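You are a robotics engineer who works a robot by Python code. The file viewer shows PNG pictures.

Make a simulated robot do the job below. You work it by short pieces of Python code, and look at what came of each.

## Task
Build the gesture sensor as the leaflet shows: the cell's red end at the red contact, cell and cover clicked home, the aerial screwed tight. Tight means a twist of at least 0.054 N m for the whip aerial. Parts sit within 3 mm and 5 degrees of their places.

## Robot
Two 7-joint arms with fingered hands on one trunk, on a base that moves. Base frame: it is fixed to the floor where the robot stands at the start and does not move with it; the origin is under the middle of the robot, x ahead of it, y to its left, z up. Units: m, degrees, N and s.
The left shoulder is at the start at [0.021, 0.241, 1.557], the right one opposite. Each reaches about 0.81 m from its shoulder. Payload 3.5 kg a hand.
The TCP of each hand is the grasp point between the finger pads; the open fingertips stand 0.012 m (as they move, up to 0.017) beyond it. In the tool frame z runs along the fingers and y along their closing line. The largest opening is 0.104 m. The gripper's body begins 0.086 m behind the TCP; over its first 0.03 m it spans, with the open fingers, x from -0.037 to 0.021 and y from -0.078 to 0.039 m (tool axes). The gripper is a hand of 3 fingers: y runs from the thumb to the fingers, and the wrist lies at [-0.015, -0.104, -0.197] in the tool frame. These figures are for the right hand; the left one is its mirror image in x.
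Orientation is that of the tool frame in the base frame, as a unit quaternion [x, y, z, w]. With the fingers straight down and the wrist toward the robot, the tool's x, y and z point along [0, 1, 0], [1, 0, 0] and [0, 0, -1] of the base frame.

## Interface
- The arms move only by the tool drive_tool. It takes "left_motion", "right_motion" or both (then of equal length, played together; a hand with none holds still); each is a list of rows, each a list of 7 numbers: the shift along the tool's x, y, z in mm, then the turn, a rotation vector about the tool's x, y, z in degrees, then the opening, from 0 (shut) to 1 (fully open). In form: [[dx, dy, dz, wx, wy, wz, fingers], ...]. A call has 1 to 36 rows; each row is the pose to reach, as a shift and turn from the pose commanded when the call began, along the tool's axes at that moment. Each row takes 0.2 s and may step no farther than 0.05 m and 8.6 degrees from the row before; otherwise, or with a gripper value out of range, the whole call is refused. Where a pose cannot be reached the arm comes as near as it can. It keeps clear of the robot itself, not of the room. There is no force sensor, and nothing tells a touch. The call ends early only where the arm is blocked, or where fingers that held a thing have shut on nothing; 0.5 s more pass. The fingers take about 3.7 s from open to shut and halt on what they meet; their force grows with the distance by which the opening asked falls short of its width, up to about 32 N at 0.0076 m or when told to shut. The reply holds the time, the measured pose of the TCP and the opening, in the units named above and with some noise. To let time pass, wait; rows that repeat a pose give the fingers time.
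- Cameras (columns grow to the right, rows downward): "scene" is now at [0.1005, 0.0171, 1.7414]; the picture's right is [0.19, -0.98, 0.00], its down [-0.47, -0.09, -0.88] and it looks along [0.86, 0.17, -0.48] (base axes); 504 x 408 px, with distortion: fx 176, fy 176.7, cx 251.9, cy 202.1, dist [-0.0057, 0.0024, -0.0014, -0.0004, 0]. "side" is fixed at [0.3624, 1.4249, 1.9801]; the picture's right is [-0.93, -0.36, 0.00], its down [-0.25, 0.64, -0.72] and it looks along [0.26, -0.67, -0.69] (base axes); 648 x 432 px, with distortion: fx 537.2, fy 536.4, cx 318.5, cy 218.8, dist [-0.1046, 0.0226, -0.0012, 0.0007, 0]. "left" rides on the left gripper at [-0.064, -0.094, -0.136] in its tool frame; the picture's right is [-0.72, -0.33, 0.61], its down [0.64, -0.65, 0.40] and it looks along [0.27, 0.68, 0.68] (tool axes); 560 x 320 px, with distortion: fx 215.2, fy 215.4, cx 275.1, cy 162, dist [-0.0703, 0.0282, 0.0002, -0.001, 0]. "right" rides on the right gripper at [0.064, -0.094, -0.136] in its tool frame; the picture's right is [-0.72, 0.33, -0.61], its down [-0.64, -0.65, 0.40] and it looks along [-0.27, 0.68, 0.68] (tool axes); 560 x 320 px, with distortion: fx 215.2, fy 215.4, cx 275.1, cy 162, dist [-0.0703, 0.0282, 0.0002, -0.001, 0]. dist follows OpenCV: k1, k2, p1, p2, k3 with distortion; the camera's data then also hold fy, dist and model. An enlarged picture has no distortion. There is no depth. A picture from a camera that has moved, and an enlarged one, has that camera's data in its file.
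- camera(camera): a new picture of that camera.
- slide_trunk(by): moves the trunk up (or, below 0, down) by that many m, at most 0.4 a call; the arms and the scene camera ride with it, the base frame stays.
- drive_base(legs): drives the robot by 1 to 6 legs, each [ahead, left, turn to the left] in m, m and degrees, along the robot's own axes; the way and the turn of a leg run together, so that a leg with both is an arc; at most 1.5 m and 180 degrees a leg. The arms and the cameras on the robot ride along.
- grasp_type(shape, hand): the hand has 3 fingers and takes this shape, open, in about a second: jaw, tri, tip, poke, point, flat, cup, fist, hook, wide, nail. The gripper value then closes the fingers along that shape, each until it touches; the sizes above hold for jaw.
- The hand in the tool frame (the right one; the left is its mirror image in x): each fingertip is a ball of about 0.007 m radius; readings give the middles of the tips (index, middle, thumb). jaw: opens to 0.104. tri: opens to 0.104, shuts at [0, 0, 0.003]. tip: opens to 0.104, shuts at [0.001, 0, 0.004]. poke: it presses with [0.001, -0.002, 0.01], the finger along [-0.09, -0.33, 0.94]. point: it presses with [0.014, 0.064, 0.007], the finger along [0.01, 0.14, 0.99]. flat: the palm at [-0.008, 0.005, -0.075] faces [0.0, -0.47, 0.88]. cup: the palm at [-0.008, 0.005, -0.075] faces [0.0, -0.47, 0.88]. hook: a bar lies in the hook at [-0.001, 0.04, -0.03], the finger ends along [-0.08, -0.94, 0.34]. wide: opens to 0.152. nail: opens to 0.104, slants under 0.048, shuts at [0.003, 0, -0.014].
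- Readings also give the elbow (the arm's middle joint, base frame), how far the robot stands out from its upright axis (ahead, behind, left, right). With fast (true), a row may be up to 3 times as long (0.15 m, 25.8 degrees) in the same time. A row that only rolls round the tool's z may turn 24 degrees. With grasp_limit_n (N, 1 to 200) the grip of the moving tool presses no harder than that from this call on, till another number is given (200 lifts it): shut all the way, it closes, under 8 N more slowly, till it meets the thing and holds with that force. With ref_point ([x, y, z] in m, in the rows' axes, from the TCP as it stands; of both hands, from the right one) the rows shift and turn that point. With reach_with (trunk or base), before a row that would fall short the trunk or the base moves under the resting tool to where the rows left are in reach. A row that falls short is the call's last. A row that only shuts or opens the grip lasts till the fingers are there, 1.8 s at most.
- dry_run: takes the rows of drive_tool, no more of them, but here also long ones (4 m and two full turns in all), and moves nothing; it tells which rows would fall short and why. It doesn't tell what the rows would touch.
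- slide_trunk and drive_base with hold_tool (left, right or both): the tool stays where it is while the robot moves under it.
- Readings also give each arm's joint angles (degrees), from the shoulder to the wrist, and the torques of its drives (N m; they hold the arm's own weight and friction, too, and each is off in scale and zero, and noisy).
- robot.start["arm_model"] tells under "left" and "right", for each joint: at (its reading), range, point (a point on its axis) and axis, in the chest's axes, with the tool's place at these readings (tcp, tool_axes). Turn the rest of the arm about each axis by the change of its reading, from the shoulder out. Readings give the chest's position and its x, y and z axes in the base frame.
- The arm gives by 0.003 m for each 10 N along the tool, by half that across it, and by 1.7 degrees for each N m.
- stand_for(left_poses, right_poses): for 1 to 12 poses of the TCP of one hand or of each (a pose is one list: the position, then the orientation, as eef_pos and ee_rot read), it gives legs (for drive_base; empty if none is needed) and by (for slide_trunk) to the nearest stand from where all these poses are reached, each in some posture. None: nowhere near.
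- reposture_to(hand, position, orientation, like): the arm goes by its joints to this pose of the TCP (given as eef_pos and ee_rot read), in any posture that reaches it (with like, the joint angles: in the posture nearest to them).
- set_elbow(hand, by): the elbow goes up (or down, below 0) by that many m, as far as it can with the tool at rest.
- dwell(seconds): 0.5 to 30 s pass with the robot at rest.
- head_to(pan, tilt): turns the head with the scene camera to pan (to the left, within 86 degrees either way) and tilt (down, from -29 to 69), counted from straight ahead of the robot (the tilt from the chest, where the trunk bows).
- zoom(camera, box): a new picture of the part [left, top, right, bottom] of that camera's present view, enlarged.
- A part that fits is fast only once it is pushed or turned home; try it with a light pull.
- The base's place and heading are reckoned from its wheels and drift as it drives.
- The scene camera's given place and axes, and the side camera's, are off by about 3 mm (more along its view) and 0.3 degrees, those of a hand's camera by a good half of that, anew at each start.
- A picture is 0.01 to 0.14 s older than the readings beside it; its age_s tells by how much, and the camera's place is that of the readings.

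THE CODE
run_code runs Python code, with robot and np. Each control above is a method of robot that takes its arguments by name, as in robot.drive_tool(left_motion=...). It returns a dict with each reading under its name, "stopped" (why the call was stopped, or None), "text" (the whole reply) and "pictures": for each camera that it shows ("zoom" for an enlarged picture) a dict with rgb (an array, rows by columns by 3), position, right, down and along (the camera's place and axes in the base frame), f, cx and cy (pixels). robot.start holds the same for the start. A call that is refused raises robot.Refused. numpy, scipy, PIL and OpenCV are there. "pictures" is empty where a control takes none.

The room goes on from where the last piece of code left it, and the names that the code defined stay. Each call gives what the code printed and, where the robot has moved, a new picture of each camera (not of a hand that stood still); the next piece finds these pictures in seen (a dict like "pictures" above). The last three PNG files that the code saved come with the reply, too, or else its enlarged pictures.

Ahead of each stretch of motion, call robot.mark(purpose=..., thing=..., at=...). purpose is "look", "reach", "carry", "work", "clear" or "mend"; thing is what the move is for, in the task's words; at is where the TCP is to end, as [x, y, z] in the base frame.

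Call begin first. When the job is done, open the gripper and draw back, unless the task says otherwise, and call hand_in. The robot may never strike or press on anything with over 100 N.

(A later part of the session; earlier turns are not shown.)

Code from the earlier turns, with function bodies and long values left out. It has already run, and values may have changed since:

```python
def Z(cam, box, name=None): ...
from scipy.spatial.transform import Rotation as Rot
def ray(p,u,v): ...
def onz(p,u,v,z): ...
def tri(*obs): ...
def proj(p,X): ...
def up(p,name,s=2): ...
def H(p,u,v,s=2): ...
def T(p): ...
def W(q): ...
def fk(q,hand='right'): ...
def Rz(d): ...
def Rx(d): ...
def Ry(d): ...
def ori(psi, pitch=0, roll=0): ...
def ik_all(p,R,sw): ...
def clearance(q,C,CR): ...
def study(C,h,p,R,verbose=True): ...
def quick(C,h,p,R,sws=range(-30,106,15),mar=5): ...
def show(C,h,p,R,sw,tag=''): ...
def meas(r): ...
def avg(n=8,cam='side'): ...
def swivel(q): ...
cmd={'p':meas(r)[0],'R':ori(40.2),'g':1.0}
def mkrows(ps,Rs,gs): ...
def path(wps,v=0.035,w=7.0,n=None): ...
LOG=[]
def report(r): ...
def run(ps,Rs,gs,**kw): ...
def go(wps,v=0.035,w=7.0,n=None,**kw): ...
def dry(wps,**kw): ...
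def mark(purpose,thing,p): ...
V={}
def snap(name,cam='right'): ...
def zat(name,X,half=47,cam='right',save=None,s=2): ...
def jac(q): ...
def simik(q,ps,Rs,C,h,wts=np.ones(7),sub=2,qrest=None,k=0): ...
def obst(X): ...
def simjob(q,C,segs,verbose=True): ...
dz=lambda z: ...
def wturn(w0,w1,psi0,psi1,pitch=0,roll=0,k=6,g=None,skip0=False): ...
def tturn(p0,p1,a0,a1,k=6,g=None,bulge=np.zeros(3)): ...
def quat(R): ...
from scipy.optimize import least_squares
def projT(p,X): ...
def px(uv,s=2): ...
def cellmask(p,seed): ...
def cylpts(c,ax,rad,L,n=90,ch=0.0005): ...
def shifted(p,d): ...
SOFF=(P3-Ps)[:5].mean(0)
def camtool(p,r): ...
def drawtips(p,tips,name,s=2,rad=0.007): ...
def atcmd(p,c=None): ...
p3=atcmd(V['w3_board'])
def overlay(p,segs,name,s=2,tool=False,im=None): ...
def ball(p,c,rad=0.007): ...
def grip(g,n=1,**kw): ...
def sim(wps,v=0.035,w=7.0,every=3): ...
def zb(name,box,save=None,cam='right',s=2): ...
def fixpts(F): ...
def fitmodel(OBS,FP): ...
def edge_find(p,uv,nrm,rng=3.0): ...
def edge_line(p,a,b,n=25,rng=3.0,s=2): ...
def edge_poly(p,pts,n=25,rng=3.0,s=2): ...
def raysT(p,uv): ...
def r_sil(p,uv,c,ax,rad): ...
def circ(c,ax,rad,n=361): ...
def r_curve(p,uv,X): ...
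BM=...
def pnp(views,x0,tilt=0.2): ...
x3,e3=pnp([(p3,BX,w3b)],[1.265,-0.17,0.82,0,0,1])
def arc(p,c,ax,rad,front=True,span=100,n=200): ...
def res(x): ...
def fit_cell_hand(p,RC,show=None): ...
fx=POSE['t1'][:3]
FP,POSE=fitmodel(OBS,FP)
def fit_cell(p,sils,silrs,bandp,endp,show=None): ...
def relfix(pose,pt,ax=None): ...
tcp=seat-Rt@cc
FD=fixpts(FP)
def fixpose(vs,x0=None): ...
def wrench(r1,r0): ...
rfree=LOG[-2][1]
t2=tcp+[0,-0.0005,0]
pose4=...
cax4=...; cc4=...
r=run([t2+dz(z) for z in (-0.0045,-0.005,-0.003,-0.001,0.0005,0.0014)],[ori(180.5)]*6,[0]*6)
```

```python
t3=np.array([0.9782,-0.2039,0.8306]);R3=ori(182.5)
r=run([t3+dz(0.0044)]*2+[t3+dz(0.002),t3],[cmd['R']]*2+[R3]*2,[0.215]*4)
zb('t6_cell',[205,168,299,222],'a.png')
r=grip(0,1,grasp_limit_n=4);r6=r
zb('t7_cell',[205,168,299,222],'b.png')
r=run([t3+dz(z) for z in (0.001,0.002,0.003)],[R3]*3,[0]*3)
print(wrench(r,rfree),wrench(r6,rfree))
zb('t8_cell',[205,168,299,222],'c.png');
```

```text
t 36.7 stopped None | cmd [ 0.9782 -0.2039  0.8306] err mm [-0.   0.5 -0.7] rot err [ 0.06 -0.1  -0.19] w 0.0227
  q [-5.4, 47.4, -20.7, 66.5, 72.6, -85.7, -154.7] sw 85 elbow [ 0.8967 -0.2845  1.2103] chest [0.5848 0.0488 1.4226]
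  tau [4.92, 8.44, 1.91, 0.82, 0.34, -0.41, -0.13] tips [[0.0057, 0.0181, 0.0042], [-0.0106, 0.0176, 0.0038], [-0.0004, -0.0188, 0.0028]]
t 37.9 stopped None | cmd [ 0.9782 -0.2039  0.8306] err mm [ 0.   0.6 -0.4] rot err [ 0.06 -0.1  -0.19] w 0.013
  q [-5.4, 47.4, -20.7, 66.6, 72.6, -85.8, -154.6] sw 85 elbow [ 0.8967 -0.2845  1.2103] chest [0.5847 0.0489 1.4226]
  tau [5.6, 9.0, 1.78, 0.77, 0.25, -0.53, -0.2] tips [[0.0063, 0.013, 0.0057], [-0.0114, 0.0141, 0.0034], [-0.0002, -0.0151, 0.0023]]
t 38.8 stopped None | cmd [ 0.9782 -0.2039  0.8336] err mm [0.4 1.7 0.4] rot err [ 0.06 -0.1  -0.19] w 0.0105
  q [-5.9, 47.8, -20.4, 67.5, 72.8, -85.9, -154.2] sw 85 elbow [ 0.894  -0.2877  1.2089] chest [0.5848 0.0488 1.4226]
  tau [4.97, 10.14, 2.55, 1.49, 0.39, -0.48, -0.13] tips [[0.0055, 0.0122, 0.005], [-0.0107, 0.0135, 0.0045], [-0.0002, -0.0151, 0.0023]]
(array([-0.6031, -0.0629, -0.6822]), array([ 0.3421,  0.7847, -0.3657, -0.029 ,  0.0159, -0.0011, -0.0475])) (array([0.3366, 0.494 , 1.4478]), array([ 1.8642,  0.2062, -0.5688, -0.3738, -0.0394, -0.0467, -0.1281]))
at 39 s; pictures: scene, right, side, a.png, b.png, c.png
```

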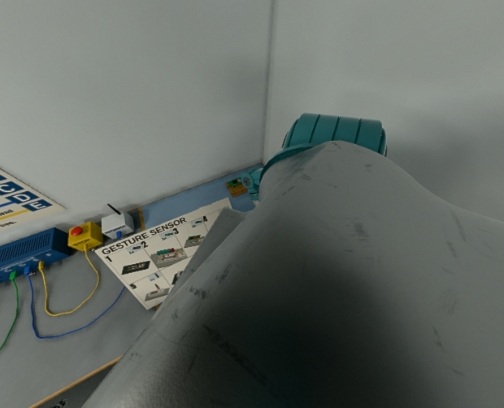

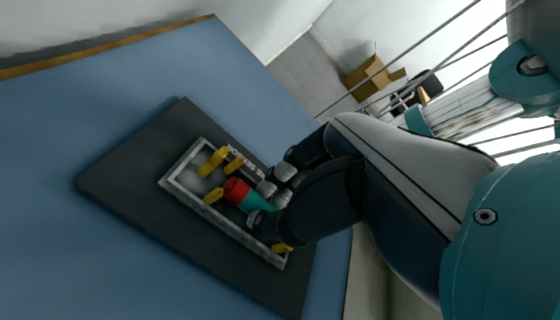

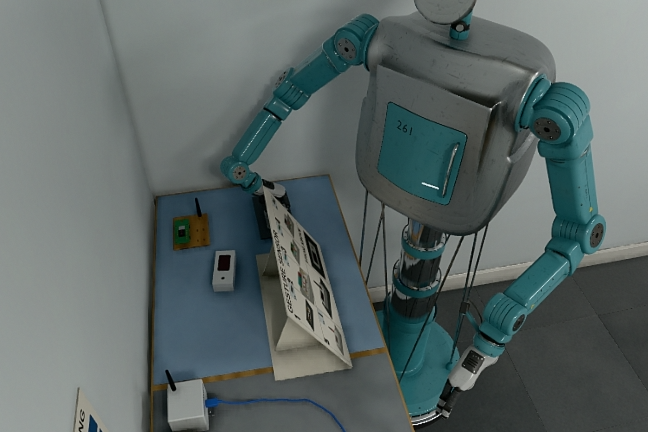

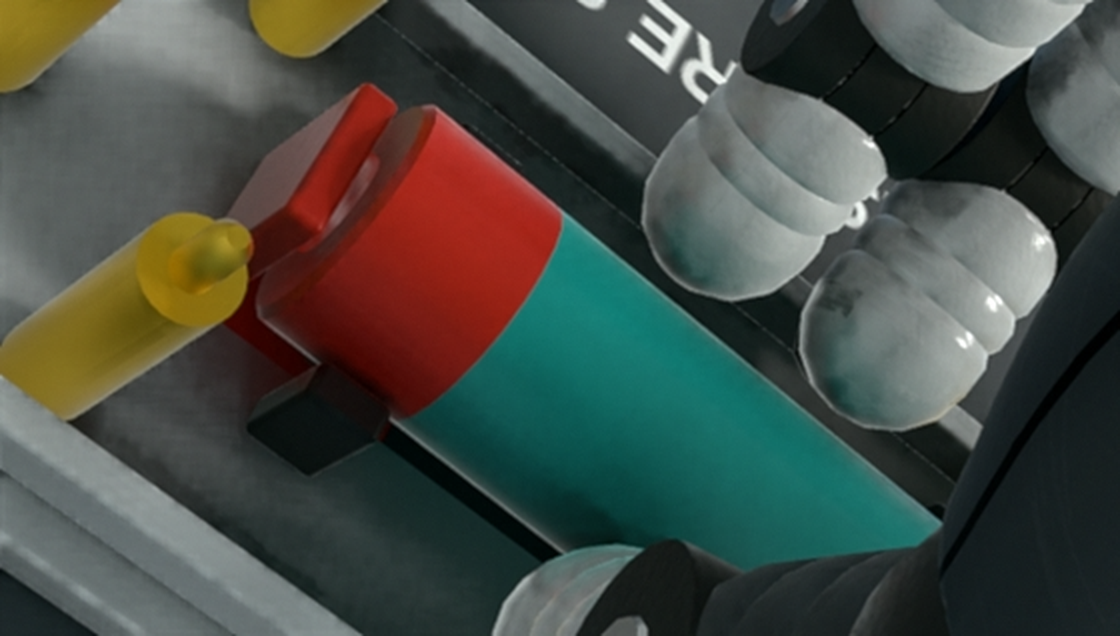

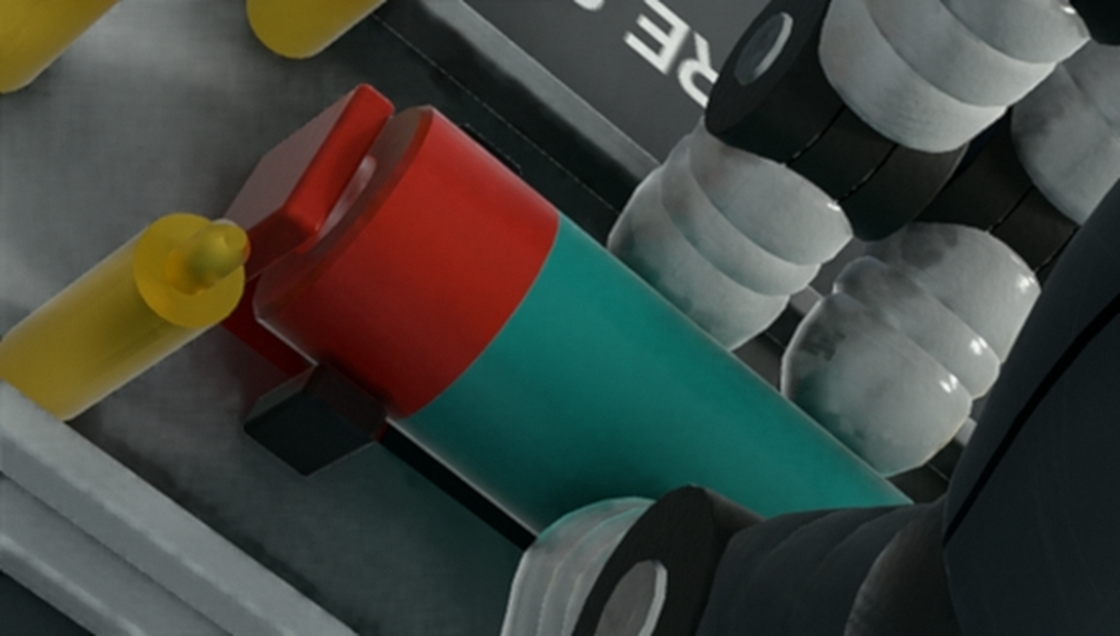

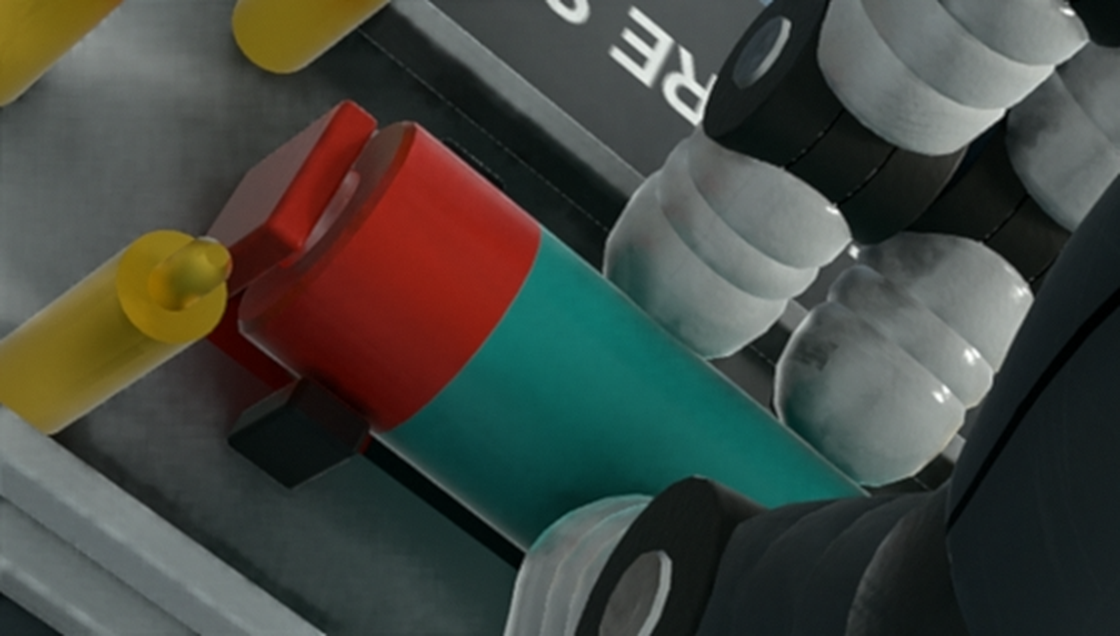

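```python
Rb=Rz(x3[5])
def inb(p,uv,z=0): return Rb.T@(T(onz(*H(p,*uv),x3[2]+z))-x3[:3])*1000
print('rests',[inb(p3,uv,-0.0016) for uv in ((360,355),(400,380),(590,515),(632,545),(488,146),(522,170),(698,305),(730,326))])
def fitcirc(P):
    A=np.c_[2*P[:,:2],np.ones(len(P))];s=np.linalg.lstsq(A,(P[:,:2]**2).sum(1),rcond=None)[0];return s[:2],np.sqrt(s[2]+s[:2]@s[:2])
def hole(p,c,R,rad,rng=2.5,n=40):
    X=circ(c,R[:,2],rad,n+1)[:-1];uv=projT(p,X);d=np.roll(uv,-1,0)-np.roll(uv,1,0);d/=np.linalg.norm(d,axis=1)[:,None]
    return edge_find(p,uv,np.c_[-d[:,1],d[:,0]],rng)[0]
for k,rad in (('bighole',0.0045),('h_near_r',0.0019),('h_far_r',0.0019),('h_near_l',0.0019),('h_far_l',0.0019)):
    e=hole(p3,x3[:3]+Rb@[*BM[k],0],Rb,rad);o,d=raysT(p3,e);P=(o+d*((x3[2]-o[2])/d[:,2])[:,None]-x3[:3])@Rb*1000;print(k,fitcirc(P))
pt=atcmd(V['t1_c']);f1=POSE['t1'];R1=Rot.from_rotvec(f1[3:],degrees=True).as_matrix()
def axdist(p,uv,c,ax):
    o,d=raysT(p,px(uv));n=np.cross(d,ax);n/=np.linalg.norm(n,axis=1)[:,None];return np.round(n@(c-o)*1000,2)
print('stud',axdist(pt,[(42,200),(203,190),(63,165),(190,150)],f1[:3]+R1@FD['stud'],R1[:,2]))
print('post, pin',axdist(pt,[(277,505),(401,510),(313,505),(368,508)],f1[:3]+R1@FD['sh_fr'],R1[:,2]))
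BG=np.array([1.2665,-0.181,0.820])
wps=[(cmd['p']+dz(0.004),None,0.22)]+tturn((0.978,-0.2,0.868),BG+dz(0.042),(181,0,0),(1.5,0,0),k=8,bulge=[0.0,0.008,0.0])+[(BG+dz(0.024),None,None)]
wps=[(a,b,g) for (a,b,_),g in zip(wps,[0.22,0.24,0.25,0.27,0.3,0.35,0.42,0.5,0.55,0.56,0.56])]
sim(wps,w=7.8);dry(wps,w=7.8);
```

```text
rests [array([-22.9061,  22.4265,  -1.6   ]), array([-22.464 ,  14.8521,  -1.6   ]), array([-22.6565, -24.1571,  -1.6   ]), array([-22.7245, -33.1946,  -1.6   ]), array([23.5194, 21.7224, -1.6   ]), array([23.8418, 14.3599, -1.6   ]), array([ 23.7013, -26.3943,  -1.6   ]), array([ 24.299 , -33.8435,  -1.6   ])]
bighole (array([  0.1093, -52.0891]), np.float64(4.42725615175645))
h_near_r (array([-16.9007, -36.099 ]), np.float64(1.753630301335951))
h_far_r (array([ 17.1696, -36.0901]), np.float64(1.7628003059499797))
h_near_l (array([-16.8644,  35.9847]), np.float64(1.7797639212804117))
h_far_l (array([16.6491, 36.1301]), np.float64(1.5131059573999048))
stud [ 3.99 -4.06  2.98 -3.14]
post, pin [ 3.5  -3.52  1.51 -1.63]
0 [ 0.9782 -0.2039  0.8336] [  -7   48  -21   67   73  -86 -154] sw 86 [0.053 0.239 0.118]
3 [ 0.9782 -0.2039  0.8355] [  -7   48  -20   68   73  -86 -154] sw 86 [0.052 0.239 0.117]
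6 [ 0.9799 -0.1888  0.8679] [ -12   51  -15   76   79  -87 -143] sw 86 [0.033 0.236 0.11 ]
9 [ 0.9974 -0.143   0.867 ] [ -10   47   -9   74   83  -82 -127] sw 77 [0.046 0.225 0.059]
12 [ 1.0306 -0.1074  0.8662] [  -8   43   -4   71   84  -75 -112] sw 69 [0.06  0.215 0.049]
15 [ 1.0756 -0.0846  0.8654] [ -6  39   0  67  84 -66 -96] sw 62 [0.074 0.205 0.042]
18 [ 1.1271 -0.0797  0.8647] [ -3  37   4  64  80 -56 -80] sw 57 [0.087 0.194 0.098]
21 [ 1.1784 -0.0895  0.8639] [  0  36   6  60  72 -46 -61] sw 52 [0.099 0.139 0.102]
24 [ 1.2233 -0.118   0.8631] [  3  35   9  56  59 -37 -37] sw 49 [0.109 0.081 0.111]
27 [ 1.2578 -0.164   0.8625] [  7  33  14  50  38 -33  -9] sw 42 [0.121 0.039 0.133]
30 [ 1.2665 -0.181   0.844 ] [ 12  31  17  40  26 -28   2] sw 35 [0.142 0.03  0.12 ]
min [0.0313 0.0295 0.0341]
right hand would fall short: row 30 (row 30: the arm is stretched; short by 0.006 m and 324.0 degrees; another posture of the arm reaches the last pose; with reach_with the robot looks for a place from which the rows are in reach)
right fingertips at the last pose, as now bent (base frame): [[1.177, 0.529, 0.839], [1.187, 0.516, 0.84], [1.157, 0.509, 0.841]]
at 39 s; pictures: scene, side
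```

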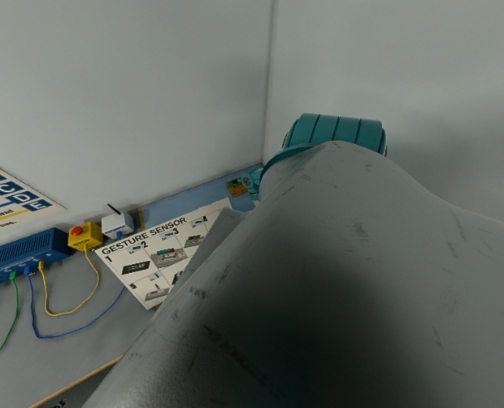

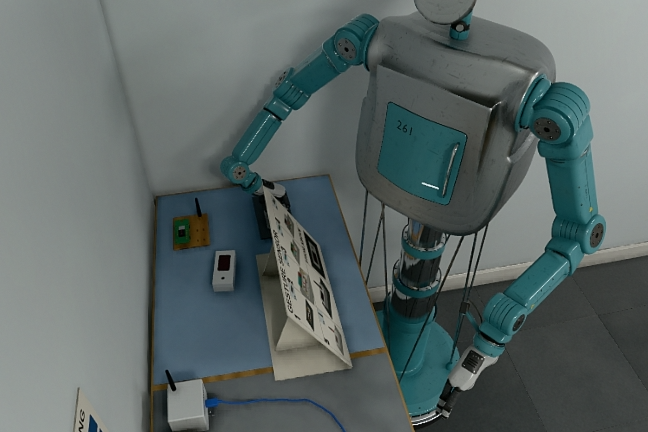

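```python
BG=np.array([1.2665,-0.1775,0.820])
mark('clear','cell',(0.978,-0.2,0.868))
wps=[(cmd['p']+dz(0.001),None,0.22)]+tturn((0.978,-0.2,0.868),BG+dz(0.075),(181,0,0),(1.5,0,0),k=8,bulge=[0.0,0.008,0.0])
wps=[(a,b,g) for (a,b,_),g in zip(wps,[0.22,0.24,0.25,0.27,0.3,0.35,0.42,0.5,0.55,0.56])]
cmd['g']=0.17
ps,Rs,gs=path(wps,w=7.8);gs[:3]=0.22
d=robot.dry_run(right_motion=mkrows(ps,Rs,gs));print(len(ps),d['text'])
if 'every row' in d['text']:
    mark('reach','board',BG)
    r=run(ps,Rs,gs)
    zat('b0',(1.2675,-0.18,0.816),half=85,save='a.png')
    if not r['stopped']:
        r=robot.slide_trunk(by=-0.05);cmd['p']=cmd['p']+dz(-0.05);report(r);LOG.append((dict(cmd),r))
        zat('b1',(1.2675,-0.165,0.816),half=85,save='b.png');zat('b1_side',np.array([1.25,-0.175,0.83])-SOFF,half=50,cam='side',save='c.png')
```

```text
27 right hand would fall short: row 27 (row 27: the arm is stretched; short by 0.006 m and 309.0 degrees; another posture of the arm reaches the last pose; with reach_with the robot looks for a place from which the rows are in reach)
right fingertips at the last pose, as now bent (base frame): [[1.175, 0.532, 0.89], [1.185, 0.519, 0.891], [1.156, 0.512, 0.892]]
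at 39 s; pictures: scene, side
```

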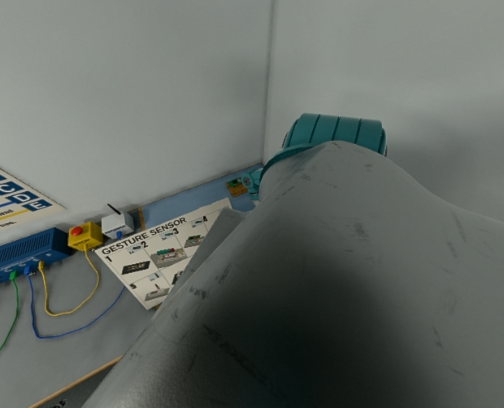

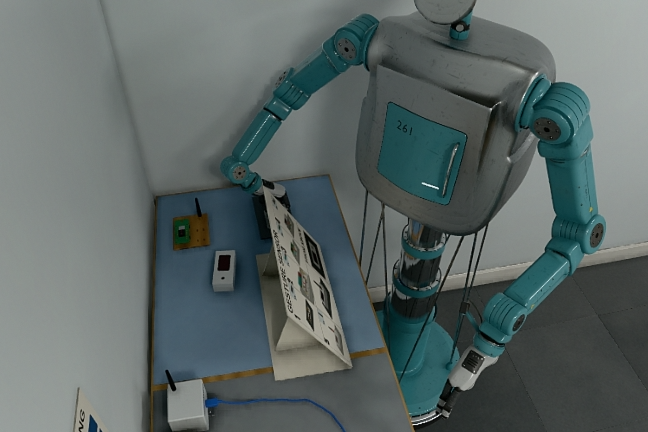

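```python
def mkrows(ps,Rs,gs):
    rows=[];prev=np.zeros(3)
    for p,R,g in zip(ps,Rs,gs):
        d=cmd['R'].T@(np.array(p)-cmd['p'])*1000;w=Rot.from_matrix(cmd['R'].T@R).as_rotvec(degrees=True);n=np.linalg.norm(w)
        if n>90:
            w2=w-360*w/n
            if np.linalg.norm(w2-prev)<np.linalg.norm(w-prev): w=w2
        prev=w;rows.append([float(x) for x in (*d,*w,min(1,max(0,g)))])
    return rows
wps=[(cmd['p']+dz(0.001),None,0.22)]+tturn((0.978,-0.2,0.868),BG+dz(0.045),(181,0,0),(1.5,0,0),k=8,bulge=[0.0,0.008,0.0])+[(BG+dz(0.024),None,None)]
wps=[(a,b,g) for (a,b,_),g in zip(wps,[0.22,0.24,0.25,0.27,0.3,0.35,0.42,0.5,0.55,0.56,0.56])]
dry(wps,w=7.8);dry(wps+[(BG-dz(0.004),None,None)],w=7.8);sim(wps+[(BG,None,None)],w=7.8,every=8)
```

```text
every row is in reach
right fingertips at the last pose, as now bent (base frame): [[1.175, 0.532, 0.839], [1.185, 0.519, 0.84], [1.156, 0.512, 0.841]]
every row is in reach
right fingertips at the last pose, as now bent (base frame): [[1.175, 0.532, 0.811], [1.185, 0.519, 0.812], [1.156, 0.512, 0.813]]
0 [ 0.9782 -0.2039  0.8337] [  -7   48  -21   67   73  -86 -154] sw 86 [0.053 0.239 0.118]
8 [ 1.0179 -0.1175  0.8672] [  -9   44   -6   72   84  -78 -117] sw 72 [0.055 0.218 0.049]
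16 [ 1.143  -0.0791  0.8662] [ -2  37   5  63  78 -53 -74] sw 55 [0.09  0.185 0.109]
24 [ 1.2559 -0.1572  0.8653] [  6  33  14  52  38 -34 -10] sw 42 [0.121 0.041 0.131]
28 [ 1.2665 -0.1775  0.82  ] [ 21  31  13  22  36 -19 -10] sw 33 [0.156 0.03  0.106]
min [0.0313 0.0295 0.033 ]
at 39 s; pictures: scene, side
```

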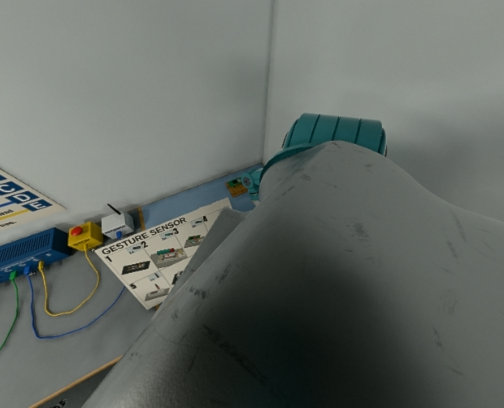

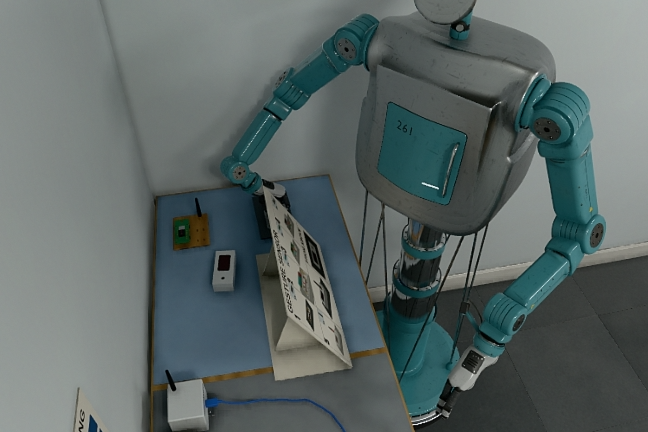

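```python
ps,Rs,gs=path(wps,w=7.8);gs[:3]=0.22
print(ps[:8])
k=7
mark('clear','cell',ps[k-1])
r=run(ps[:k],Rs[:k],gs[:k])
zat('t9_fix',(0.978,-0.213,0.82),half=105,save='a.png')
if not r['stopped']:
    mark('reach','board',BG)
    r=run(ps[k:],Rs[k:],gs[k:])
    zat('b1',(1.2675,-0.165,0.816),half=85,save='b.png');zat('b1_side',np.array([1.25,-0.175,0.83])-SOFF,half=50,cam='side',save='c.png')
```

```text
[[ 0.9782 -0.2039  0.8337]
 [ 0.9782 -0.2039  0.8352]
 [ 0.978  -0.1994  0.868 ]
 [ 0.9802 -0.1878  0.8679]
 [ 0.9848 -0.1709  0.8678]
 [ 0.9904 -0.1553  0.8676]
 [ 0.998  -0.1414  0.8675]
 [ 1.008  -0.1282  0.8673]]
t 41.6 stopped None | cmd [ 0.998  -0.1414  0.8675] err mm [ 1.6  1.2 -0.5] rot err [-0.03  0.11 -0.1 ] w 0.0267
  q [-8.7, 46.5, -9.1, 73.5, 83.0, -82.6, -126.6] sw 75 elbow [ 0.8839 -0.2912  1.2105] chest [0.5849 0.0489 1.4226]
  tau [4.6, 8.95, 2.66, 1.77, 0.72, -0.36, -0.23] tips [[0.0058, 0.0211, 0.003], [-0.011, 0.0216, 0.0041], [-0.0015, -0.0204, 0.0025]]
t 46.3 stopped None | cmd [ 1.2665 -0.1775  0.844 ] err mm [ 0.6 -0.4  0.2] rot err [-0.1  -0.06  0.04] w 0.0569
  q [13.2, 30.5, 17.5, 40.9, 25.1, -29.0, 2.1] sw 33 elbow [ 0.917  -0.1899  1.1764] chest [0.5849 0.0489 1.4226]
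  tau [8.03, 8.69, 0.8, 3.14, 0.09, 0.52, -0.05] tips [[0.0063, 0.0355, 0.004], [-0.0111, 0.0353, 0.004], [-0.0002, -0.0371, 0.0031]]
at 46 s; pictures: scene, right, side, a.png, b.png, c.png
```

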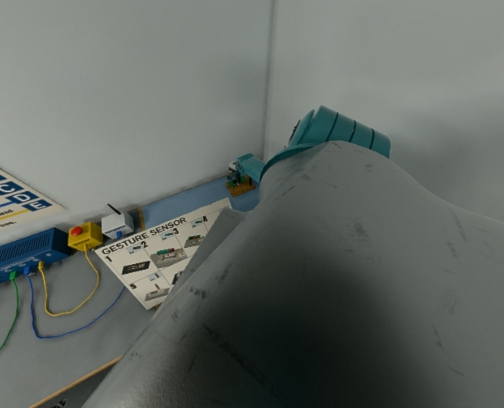

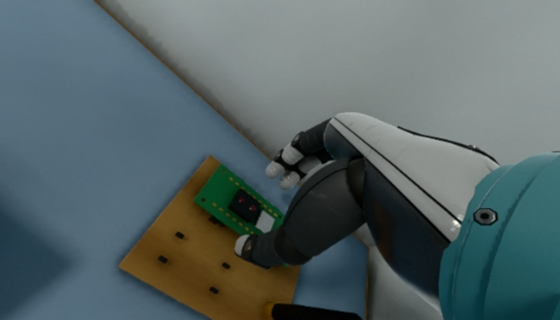

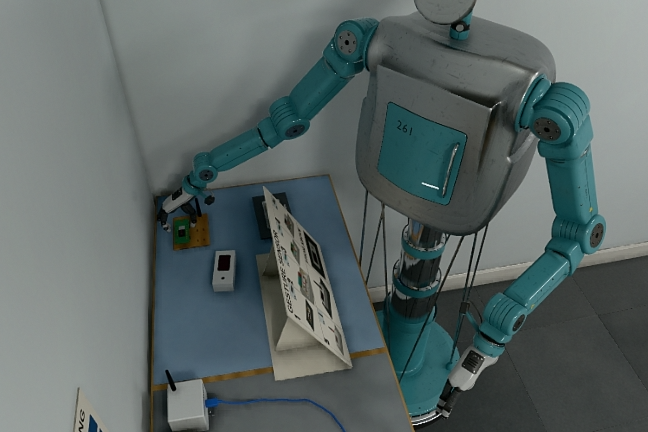

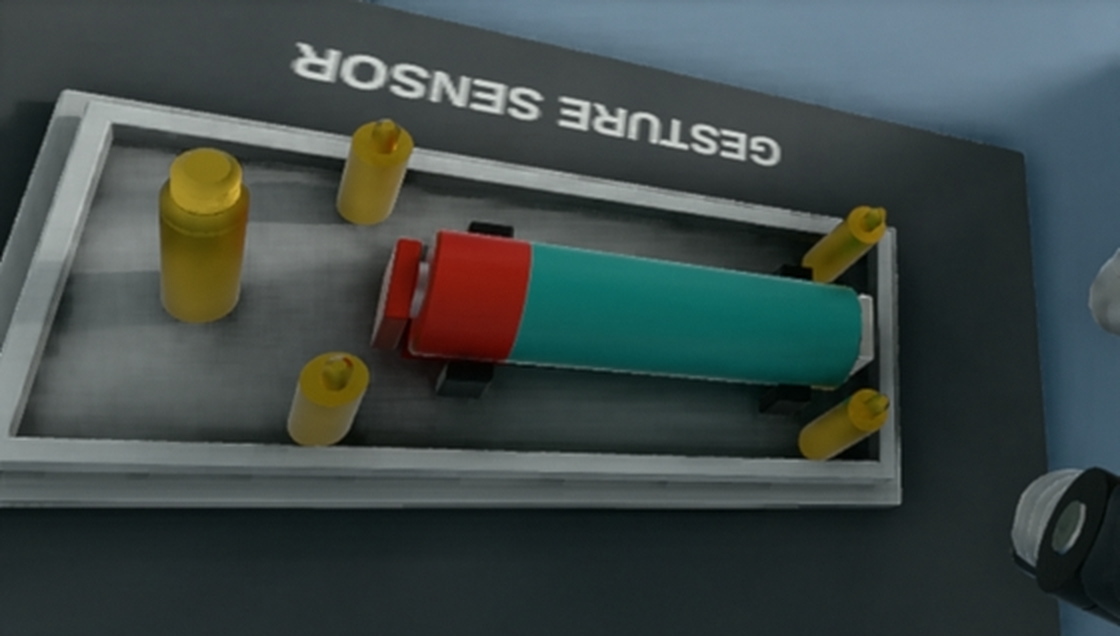

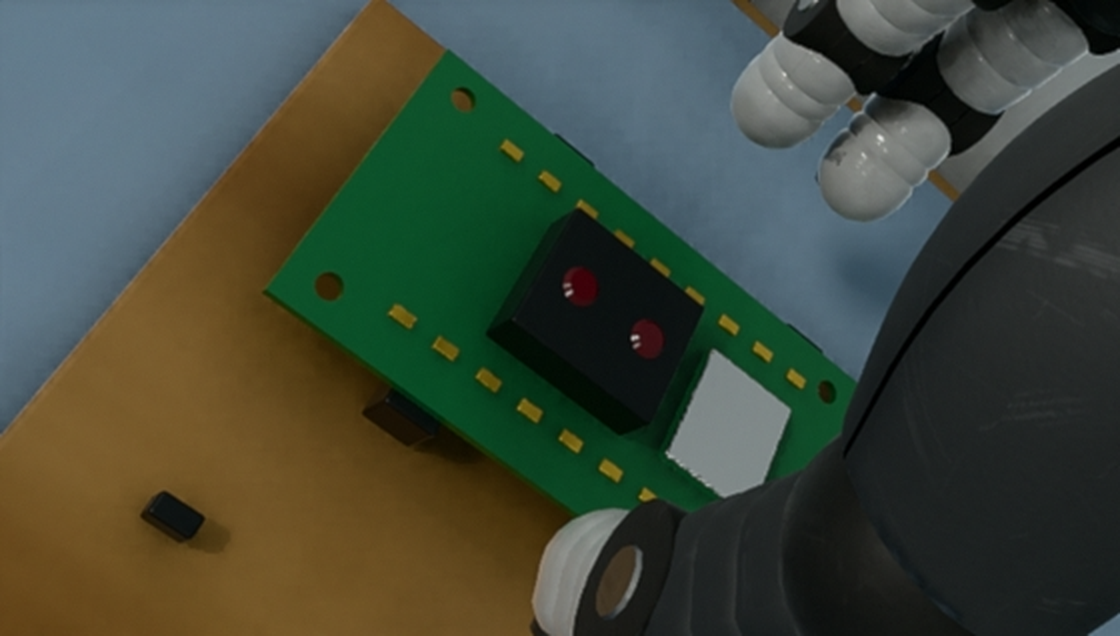

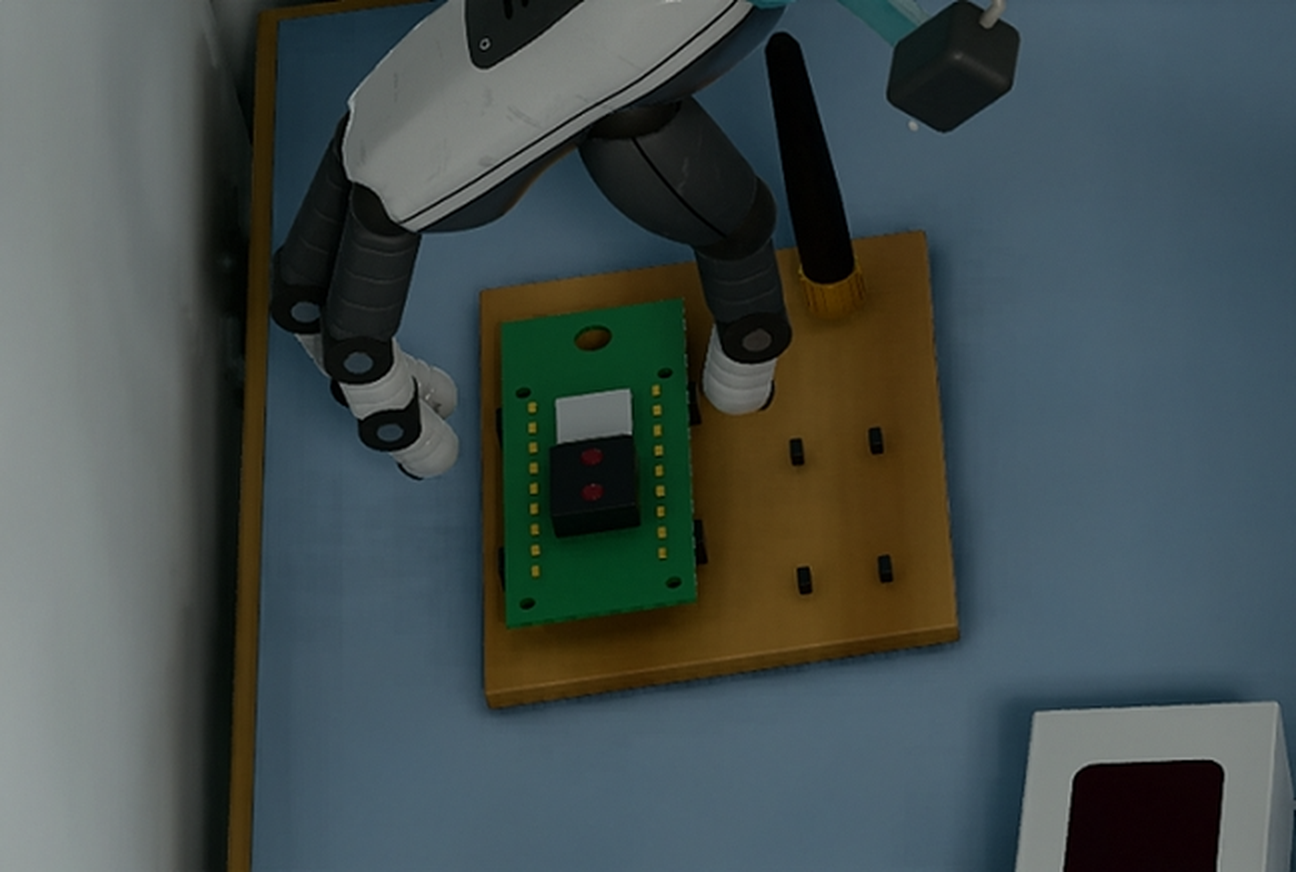

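```python
pose9=fixpose([('t9_fix',{'fl_nr':(63,88),'ro_nr':(89,101),'ri_nr':(112,122),'ri_fr':(8,435),'stud':(206,171),'studsh':(204,202),'sh_nr':(382,146),'sh_fr':(334,380),'sh_nl':(866,226),'sh_fl':(868,411),'ri_fl':(880,462),'fl_fl':(902,503),'fl_nl':(896,229),'pb_nr':(364,201),'pb_fr':(319,419),'studb':(200,290)})])
p9=atcmd(V['t9_fix']);R9=Rot.from_rotvec(pose9[3:],degrees=True).as_matrix()
sil=np.vstack([edge_line(p9,(540,242),(765,275)),edge_line(p9,(520,363),(760,383))])
s=least_squares(lambda x:r_sil(p9,sil,pose9[:3]+R9@[0,0,x[0]],R9@Rx(x[1])@[0,1,0],x[2]),[-0.011,0,0.009],x_scale='jac');print('cell z, tilt, r',s.x*[1000,1,1000])
pb1=atcmd(V['b1'])
kk=['h_far_l','h_near_l','h_far_r','b_nl','b_fl'];uv=[(462.5,99.5),(329,286.5),(827,391.5),(264,290),(447,49)]
pads={'pn0':inb(p3,(371,296))/1000,'pn5':inb(p3,(544,420))/1000,'pf0':inb(p3,(452,160))/1000,'pf8':inb(p3,(703,350))/1000}
xb,e=pnp([(pb1,[[*BM[k],0] for k in kk]+list(pads.values()),uv+[(402,316),(610,470),(512,151),(796,378)])],x3);print(xb,e)
sv=V['b1_side'];suv=[(593,338),(523,393),(665,373),(527,604),(673,582)]
Ps=np.array([T(onz(*H(sv,*u),0.8215)) for u in suv]);SO=xb[:3]-Ps[1:].mean(0);print(SO);svs=shifted(sv,SO)
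for a,b,t in (((779,101),(427,446),0),((865,173),(426,394),1)):
    X,e=tri(H(pb1,*a),H(svs,*b));print(cmd['R'].T@(T(X)-cmd['p']),r['right_fingertips'][t],e)
overlay(svs,[ball(svs,cmd['p']+cmd['R']@np.array(t)) for t in r['right_fingertips']],'b.png');
```

```text
fix [ 0.9773 -0.2067  0.8332 -0.1913  0.4174  3.0264] rms 0.564543322046665
cell z, tilt, r [-11.6748  -1.2502   9.3265]
[ 1.2674 -0.1731  0.8163  0.0075 -0.1572  1.5056] 0.40258401626130347
[ 0.006   0.0133 -0.0052]
[0.0063 0.0365 0.0047] [0.0063, 0.0355, 0.004] [7.554248069130623e-06, 7.554248069382268e-06]
[-0.011   0.0365  0.0041] [-0.0111, 0.0353, 0.004] [1.7738299212587357e-05, 1.7738299212721496e-05]
at 46 s; pictures: b.png
```

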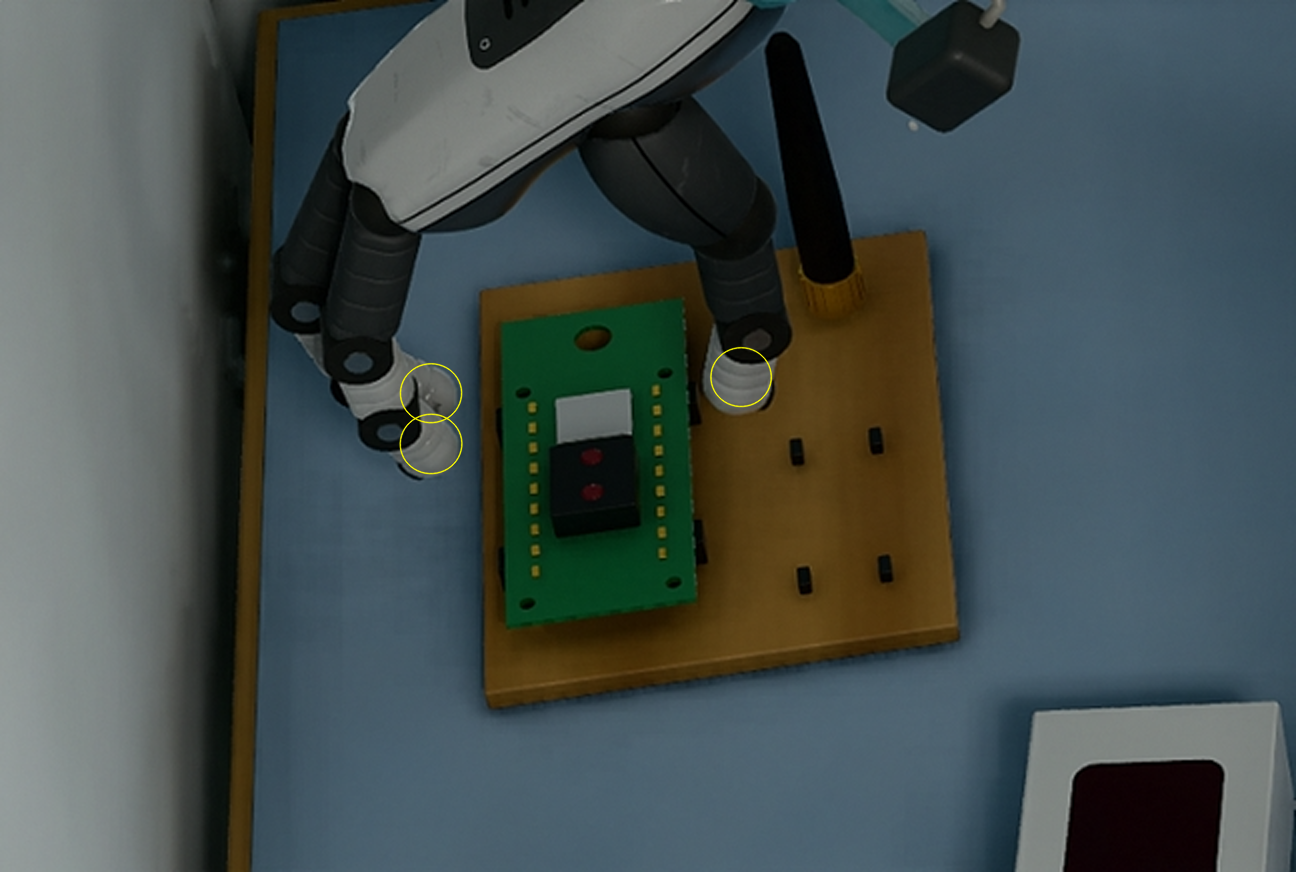

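```python
SOFF=SO
BG=np.array([1.2672,-0.1772,0.8194])
r=go([(BG,None,0.50)],v=0.012)
zat('b2',(1.2675,-0.165,0.816),half=95)
r=grip(0,1,grasp_limit_n=8)
zat('b3',(1.2675,-0.165,0.816),half=95,save='a.png');zat('b3_side',np.array([1.25,-0.175,0.83])-SOFF,half=50,cam='side',save='b.png');
```

```text
t 48.5 stopped None | cmd [ 1.2672 -0.1772  0.8194] err mm [-0.2 -0.5 -0.8] rot err [-0.16  0.04  0.04] w 0.0518
  q [23.5, 31.4, 14.1, 19.8, 36.8, -18.2, -13.2] sw 30 elbow [ 0.9542 -0.1677  1.1986] chest [0.5846 0.049  1.4227]
  tau [8.83, 6.63, -0.27, 1.98, 0.16, 0.3, -0.1] tips [[0.0057, 0.033, 0.0037], [-0.0109, 0.0329, 0.0043], [0.0001, -0.0333, 0.0032]]
t 50.1 stopped None | cmd [ 1.2672 -0.1772  0.8194] err mm [ 1.  -0.6  0.7] rot err [-0.21  0.14  0.19] w 0.0347
  q [23.5, 31.4, 14.1, 19.7, 36.8, -18.0, -13.3] sw 30 elbow [ 0.9508 -0.1687  1.1978] chest [0.5849 0.0489 1.4226]
  tau [7.29, 7.19, 0.22, 1.78, 0.2, 0.13, -0.13] tips [[0.006, 0.0212, 0.0032], [-0.0104, 0.0252, 0.0022], [0.0016, -0.0193, 0.0018]]
at 51 s; pictures: scene, right, side, a.png, b.png
```

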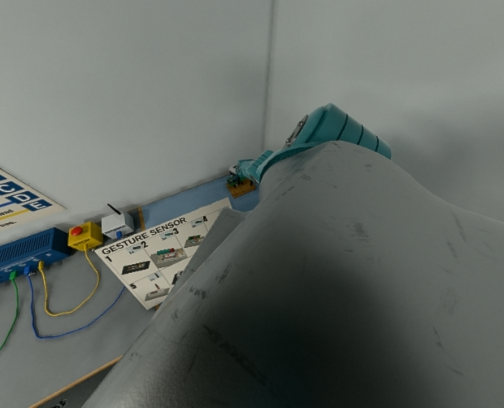

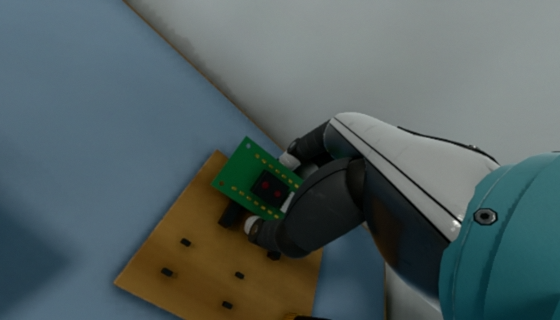

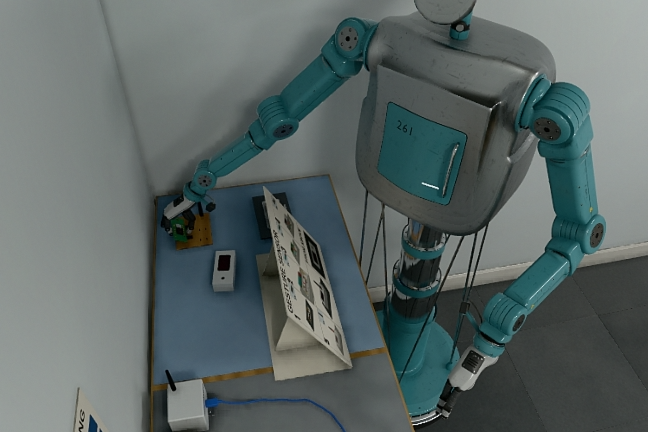

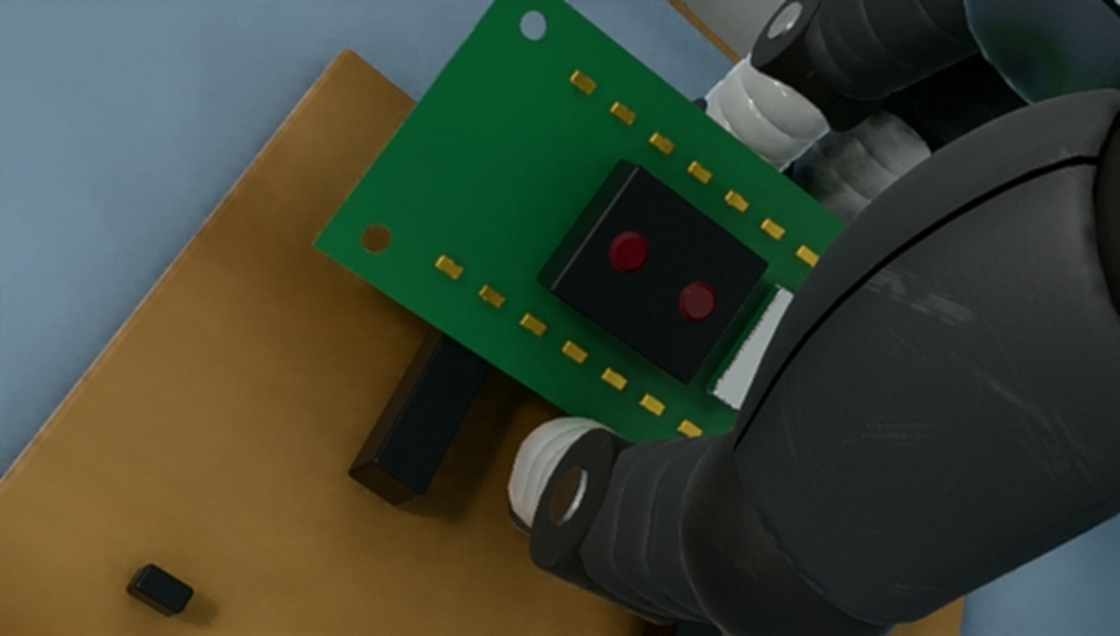

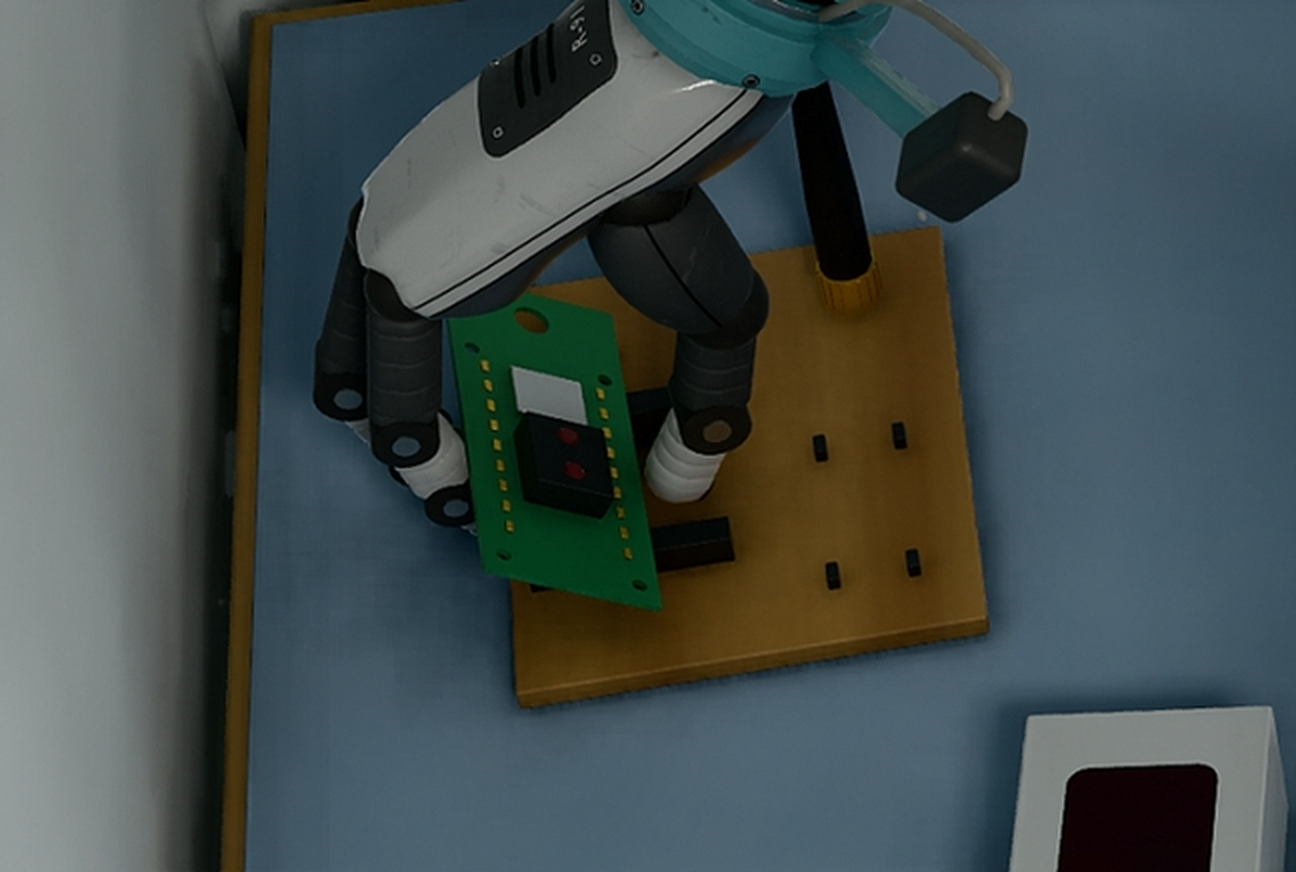

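```python
up(V['b2'],'a.png')
pb3=atcmd(V['b3'])
x,e=pnp([(pb3,[[*BM[k],0] for k in ('h_far_l','h_near_l','b_nl')]+[pads['pn0'],pads['pn5'],pads['pf0']],[(532,25),(376,239),(313,243),(448,266),(652,404),(582,81)]),
 (shifted(V['b3_side'],SOFF),[[*BM[k],0] for k in ('bighole','h_far_r','h_near_r','h_far_l','h_near_l')],[(532,321),(471,347),(605,380),(503,555),(639,585)])],xb+[0,0,0.01,0,-25,0],tilt=100);print(x,e)
Rb3=Rot.from_rotvec(x[3:],degrees=True).as_matrix()
for k in ('b_nl','b_nr','b_fl','b_fr'): print(k,x[:3]+Rb3@[*BM[k],0])
print([cmd['p']+cmd['R']@(np.array(t)+[0,0.0011,0.0005]) for t in r['right_fingertips']])
print(r['text'])
zat('b3_scene',(1.26,-0.17,0.825),half=20,cam='scene',save='b.png');
```

```text
[  1.2739  -0.1712   0.8282   2.134  -33.2533   5.5621] 0.6369038534377104
b_nl [ 1.2513 -0.1314  0.8165]
b_nr [ 1.2619 -0.2345  0.8157]
b_fl [ 1.2879 -0.1278  0.8406]
b_fr [ 1.2985 -0.2309  0.8398]
[array([ 1.2893, -0.1706,  0.8157]), array([ 1.2938, -0.1869,  0.8167]), array([ 1.249 , -0.1761,  0.8171])]
time_s: 50.1
left_eef_pos: [0.286, 0.7861, 0.8942]
left_ee_rot: [0.157, 0.988, 0.0, -0.001]
left_width: 0.1033
left_shape: jaw
left_fingertips: [[-0.0057, 0.0572, 0.0026], [0.0115, 0.0593, 0.004], [-0.0001, -0.0582, 0.0025]]
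left_joint angles: [-13.1, 24.0, -5.6, 101.3, 13.9, -47.7, 13.0]
left_joint torques: [3.54, 3.61, 2.57, 5.91, 0.03, 0.64, 0.0]
left_elbow: [0.1218, 0.4441, 1.148]
right_eef_pos: [1.1697, 0.5212, 0.8201]
right_ee_rot: [0.472, 0.882, -0.002, 0.001]
right_width: 0.0347
right_shape: jaw
right_fingertips: [[0.006, 0.0212, 0.0032], [-0.0104, 0.0252, 0.0022], [0.0016, -0.0193, 0.0018]]
right_joint angles: [23.5, 31.4, 14.1, 19.7, 36.8, -18.0, -13.3]
right_joint torques: [7.29, 7.19, 0.22, 1.78, 0.2, 0.13, -0.13]
right_elbow: [0.8957, 0.3608, 1.1978]
right joints allow a turn about the tool's z of: [0.0, 0.0]
trunk travel left (down, up): [-0.516, 0.238]
robot x, y, heading: [0.4652, 0.3436, 72.3]
stands out: [0.439, 0.24, 0.425, 0.667]
chest position: [0.4701, 0.3514, 1.4226]
chest axes: [[0.3097, 0.9507, -0.0185], [-0.9508, 0.3097, -0.0001], [0.0057, 0.0176, 0.9998]]
head pan, tilt: [-66.1, 56.0]
at 51 s; pictures: a.png, b.png
```

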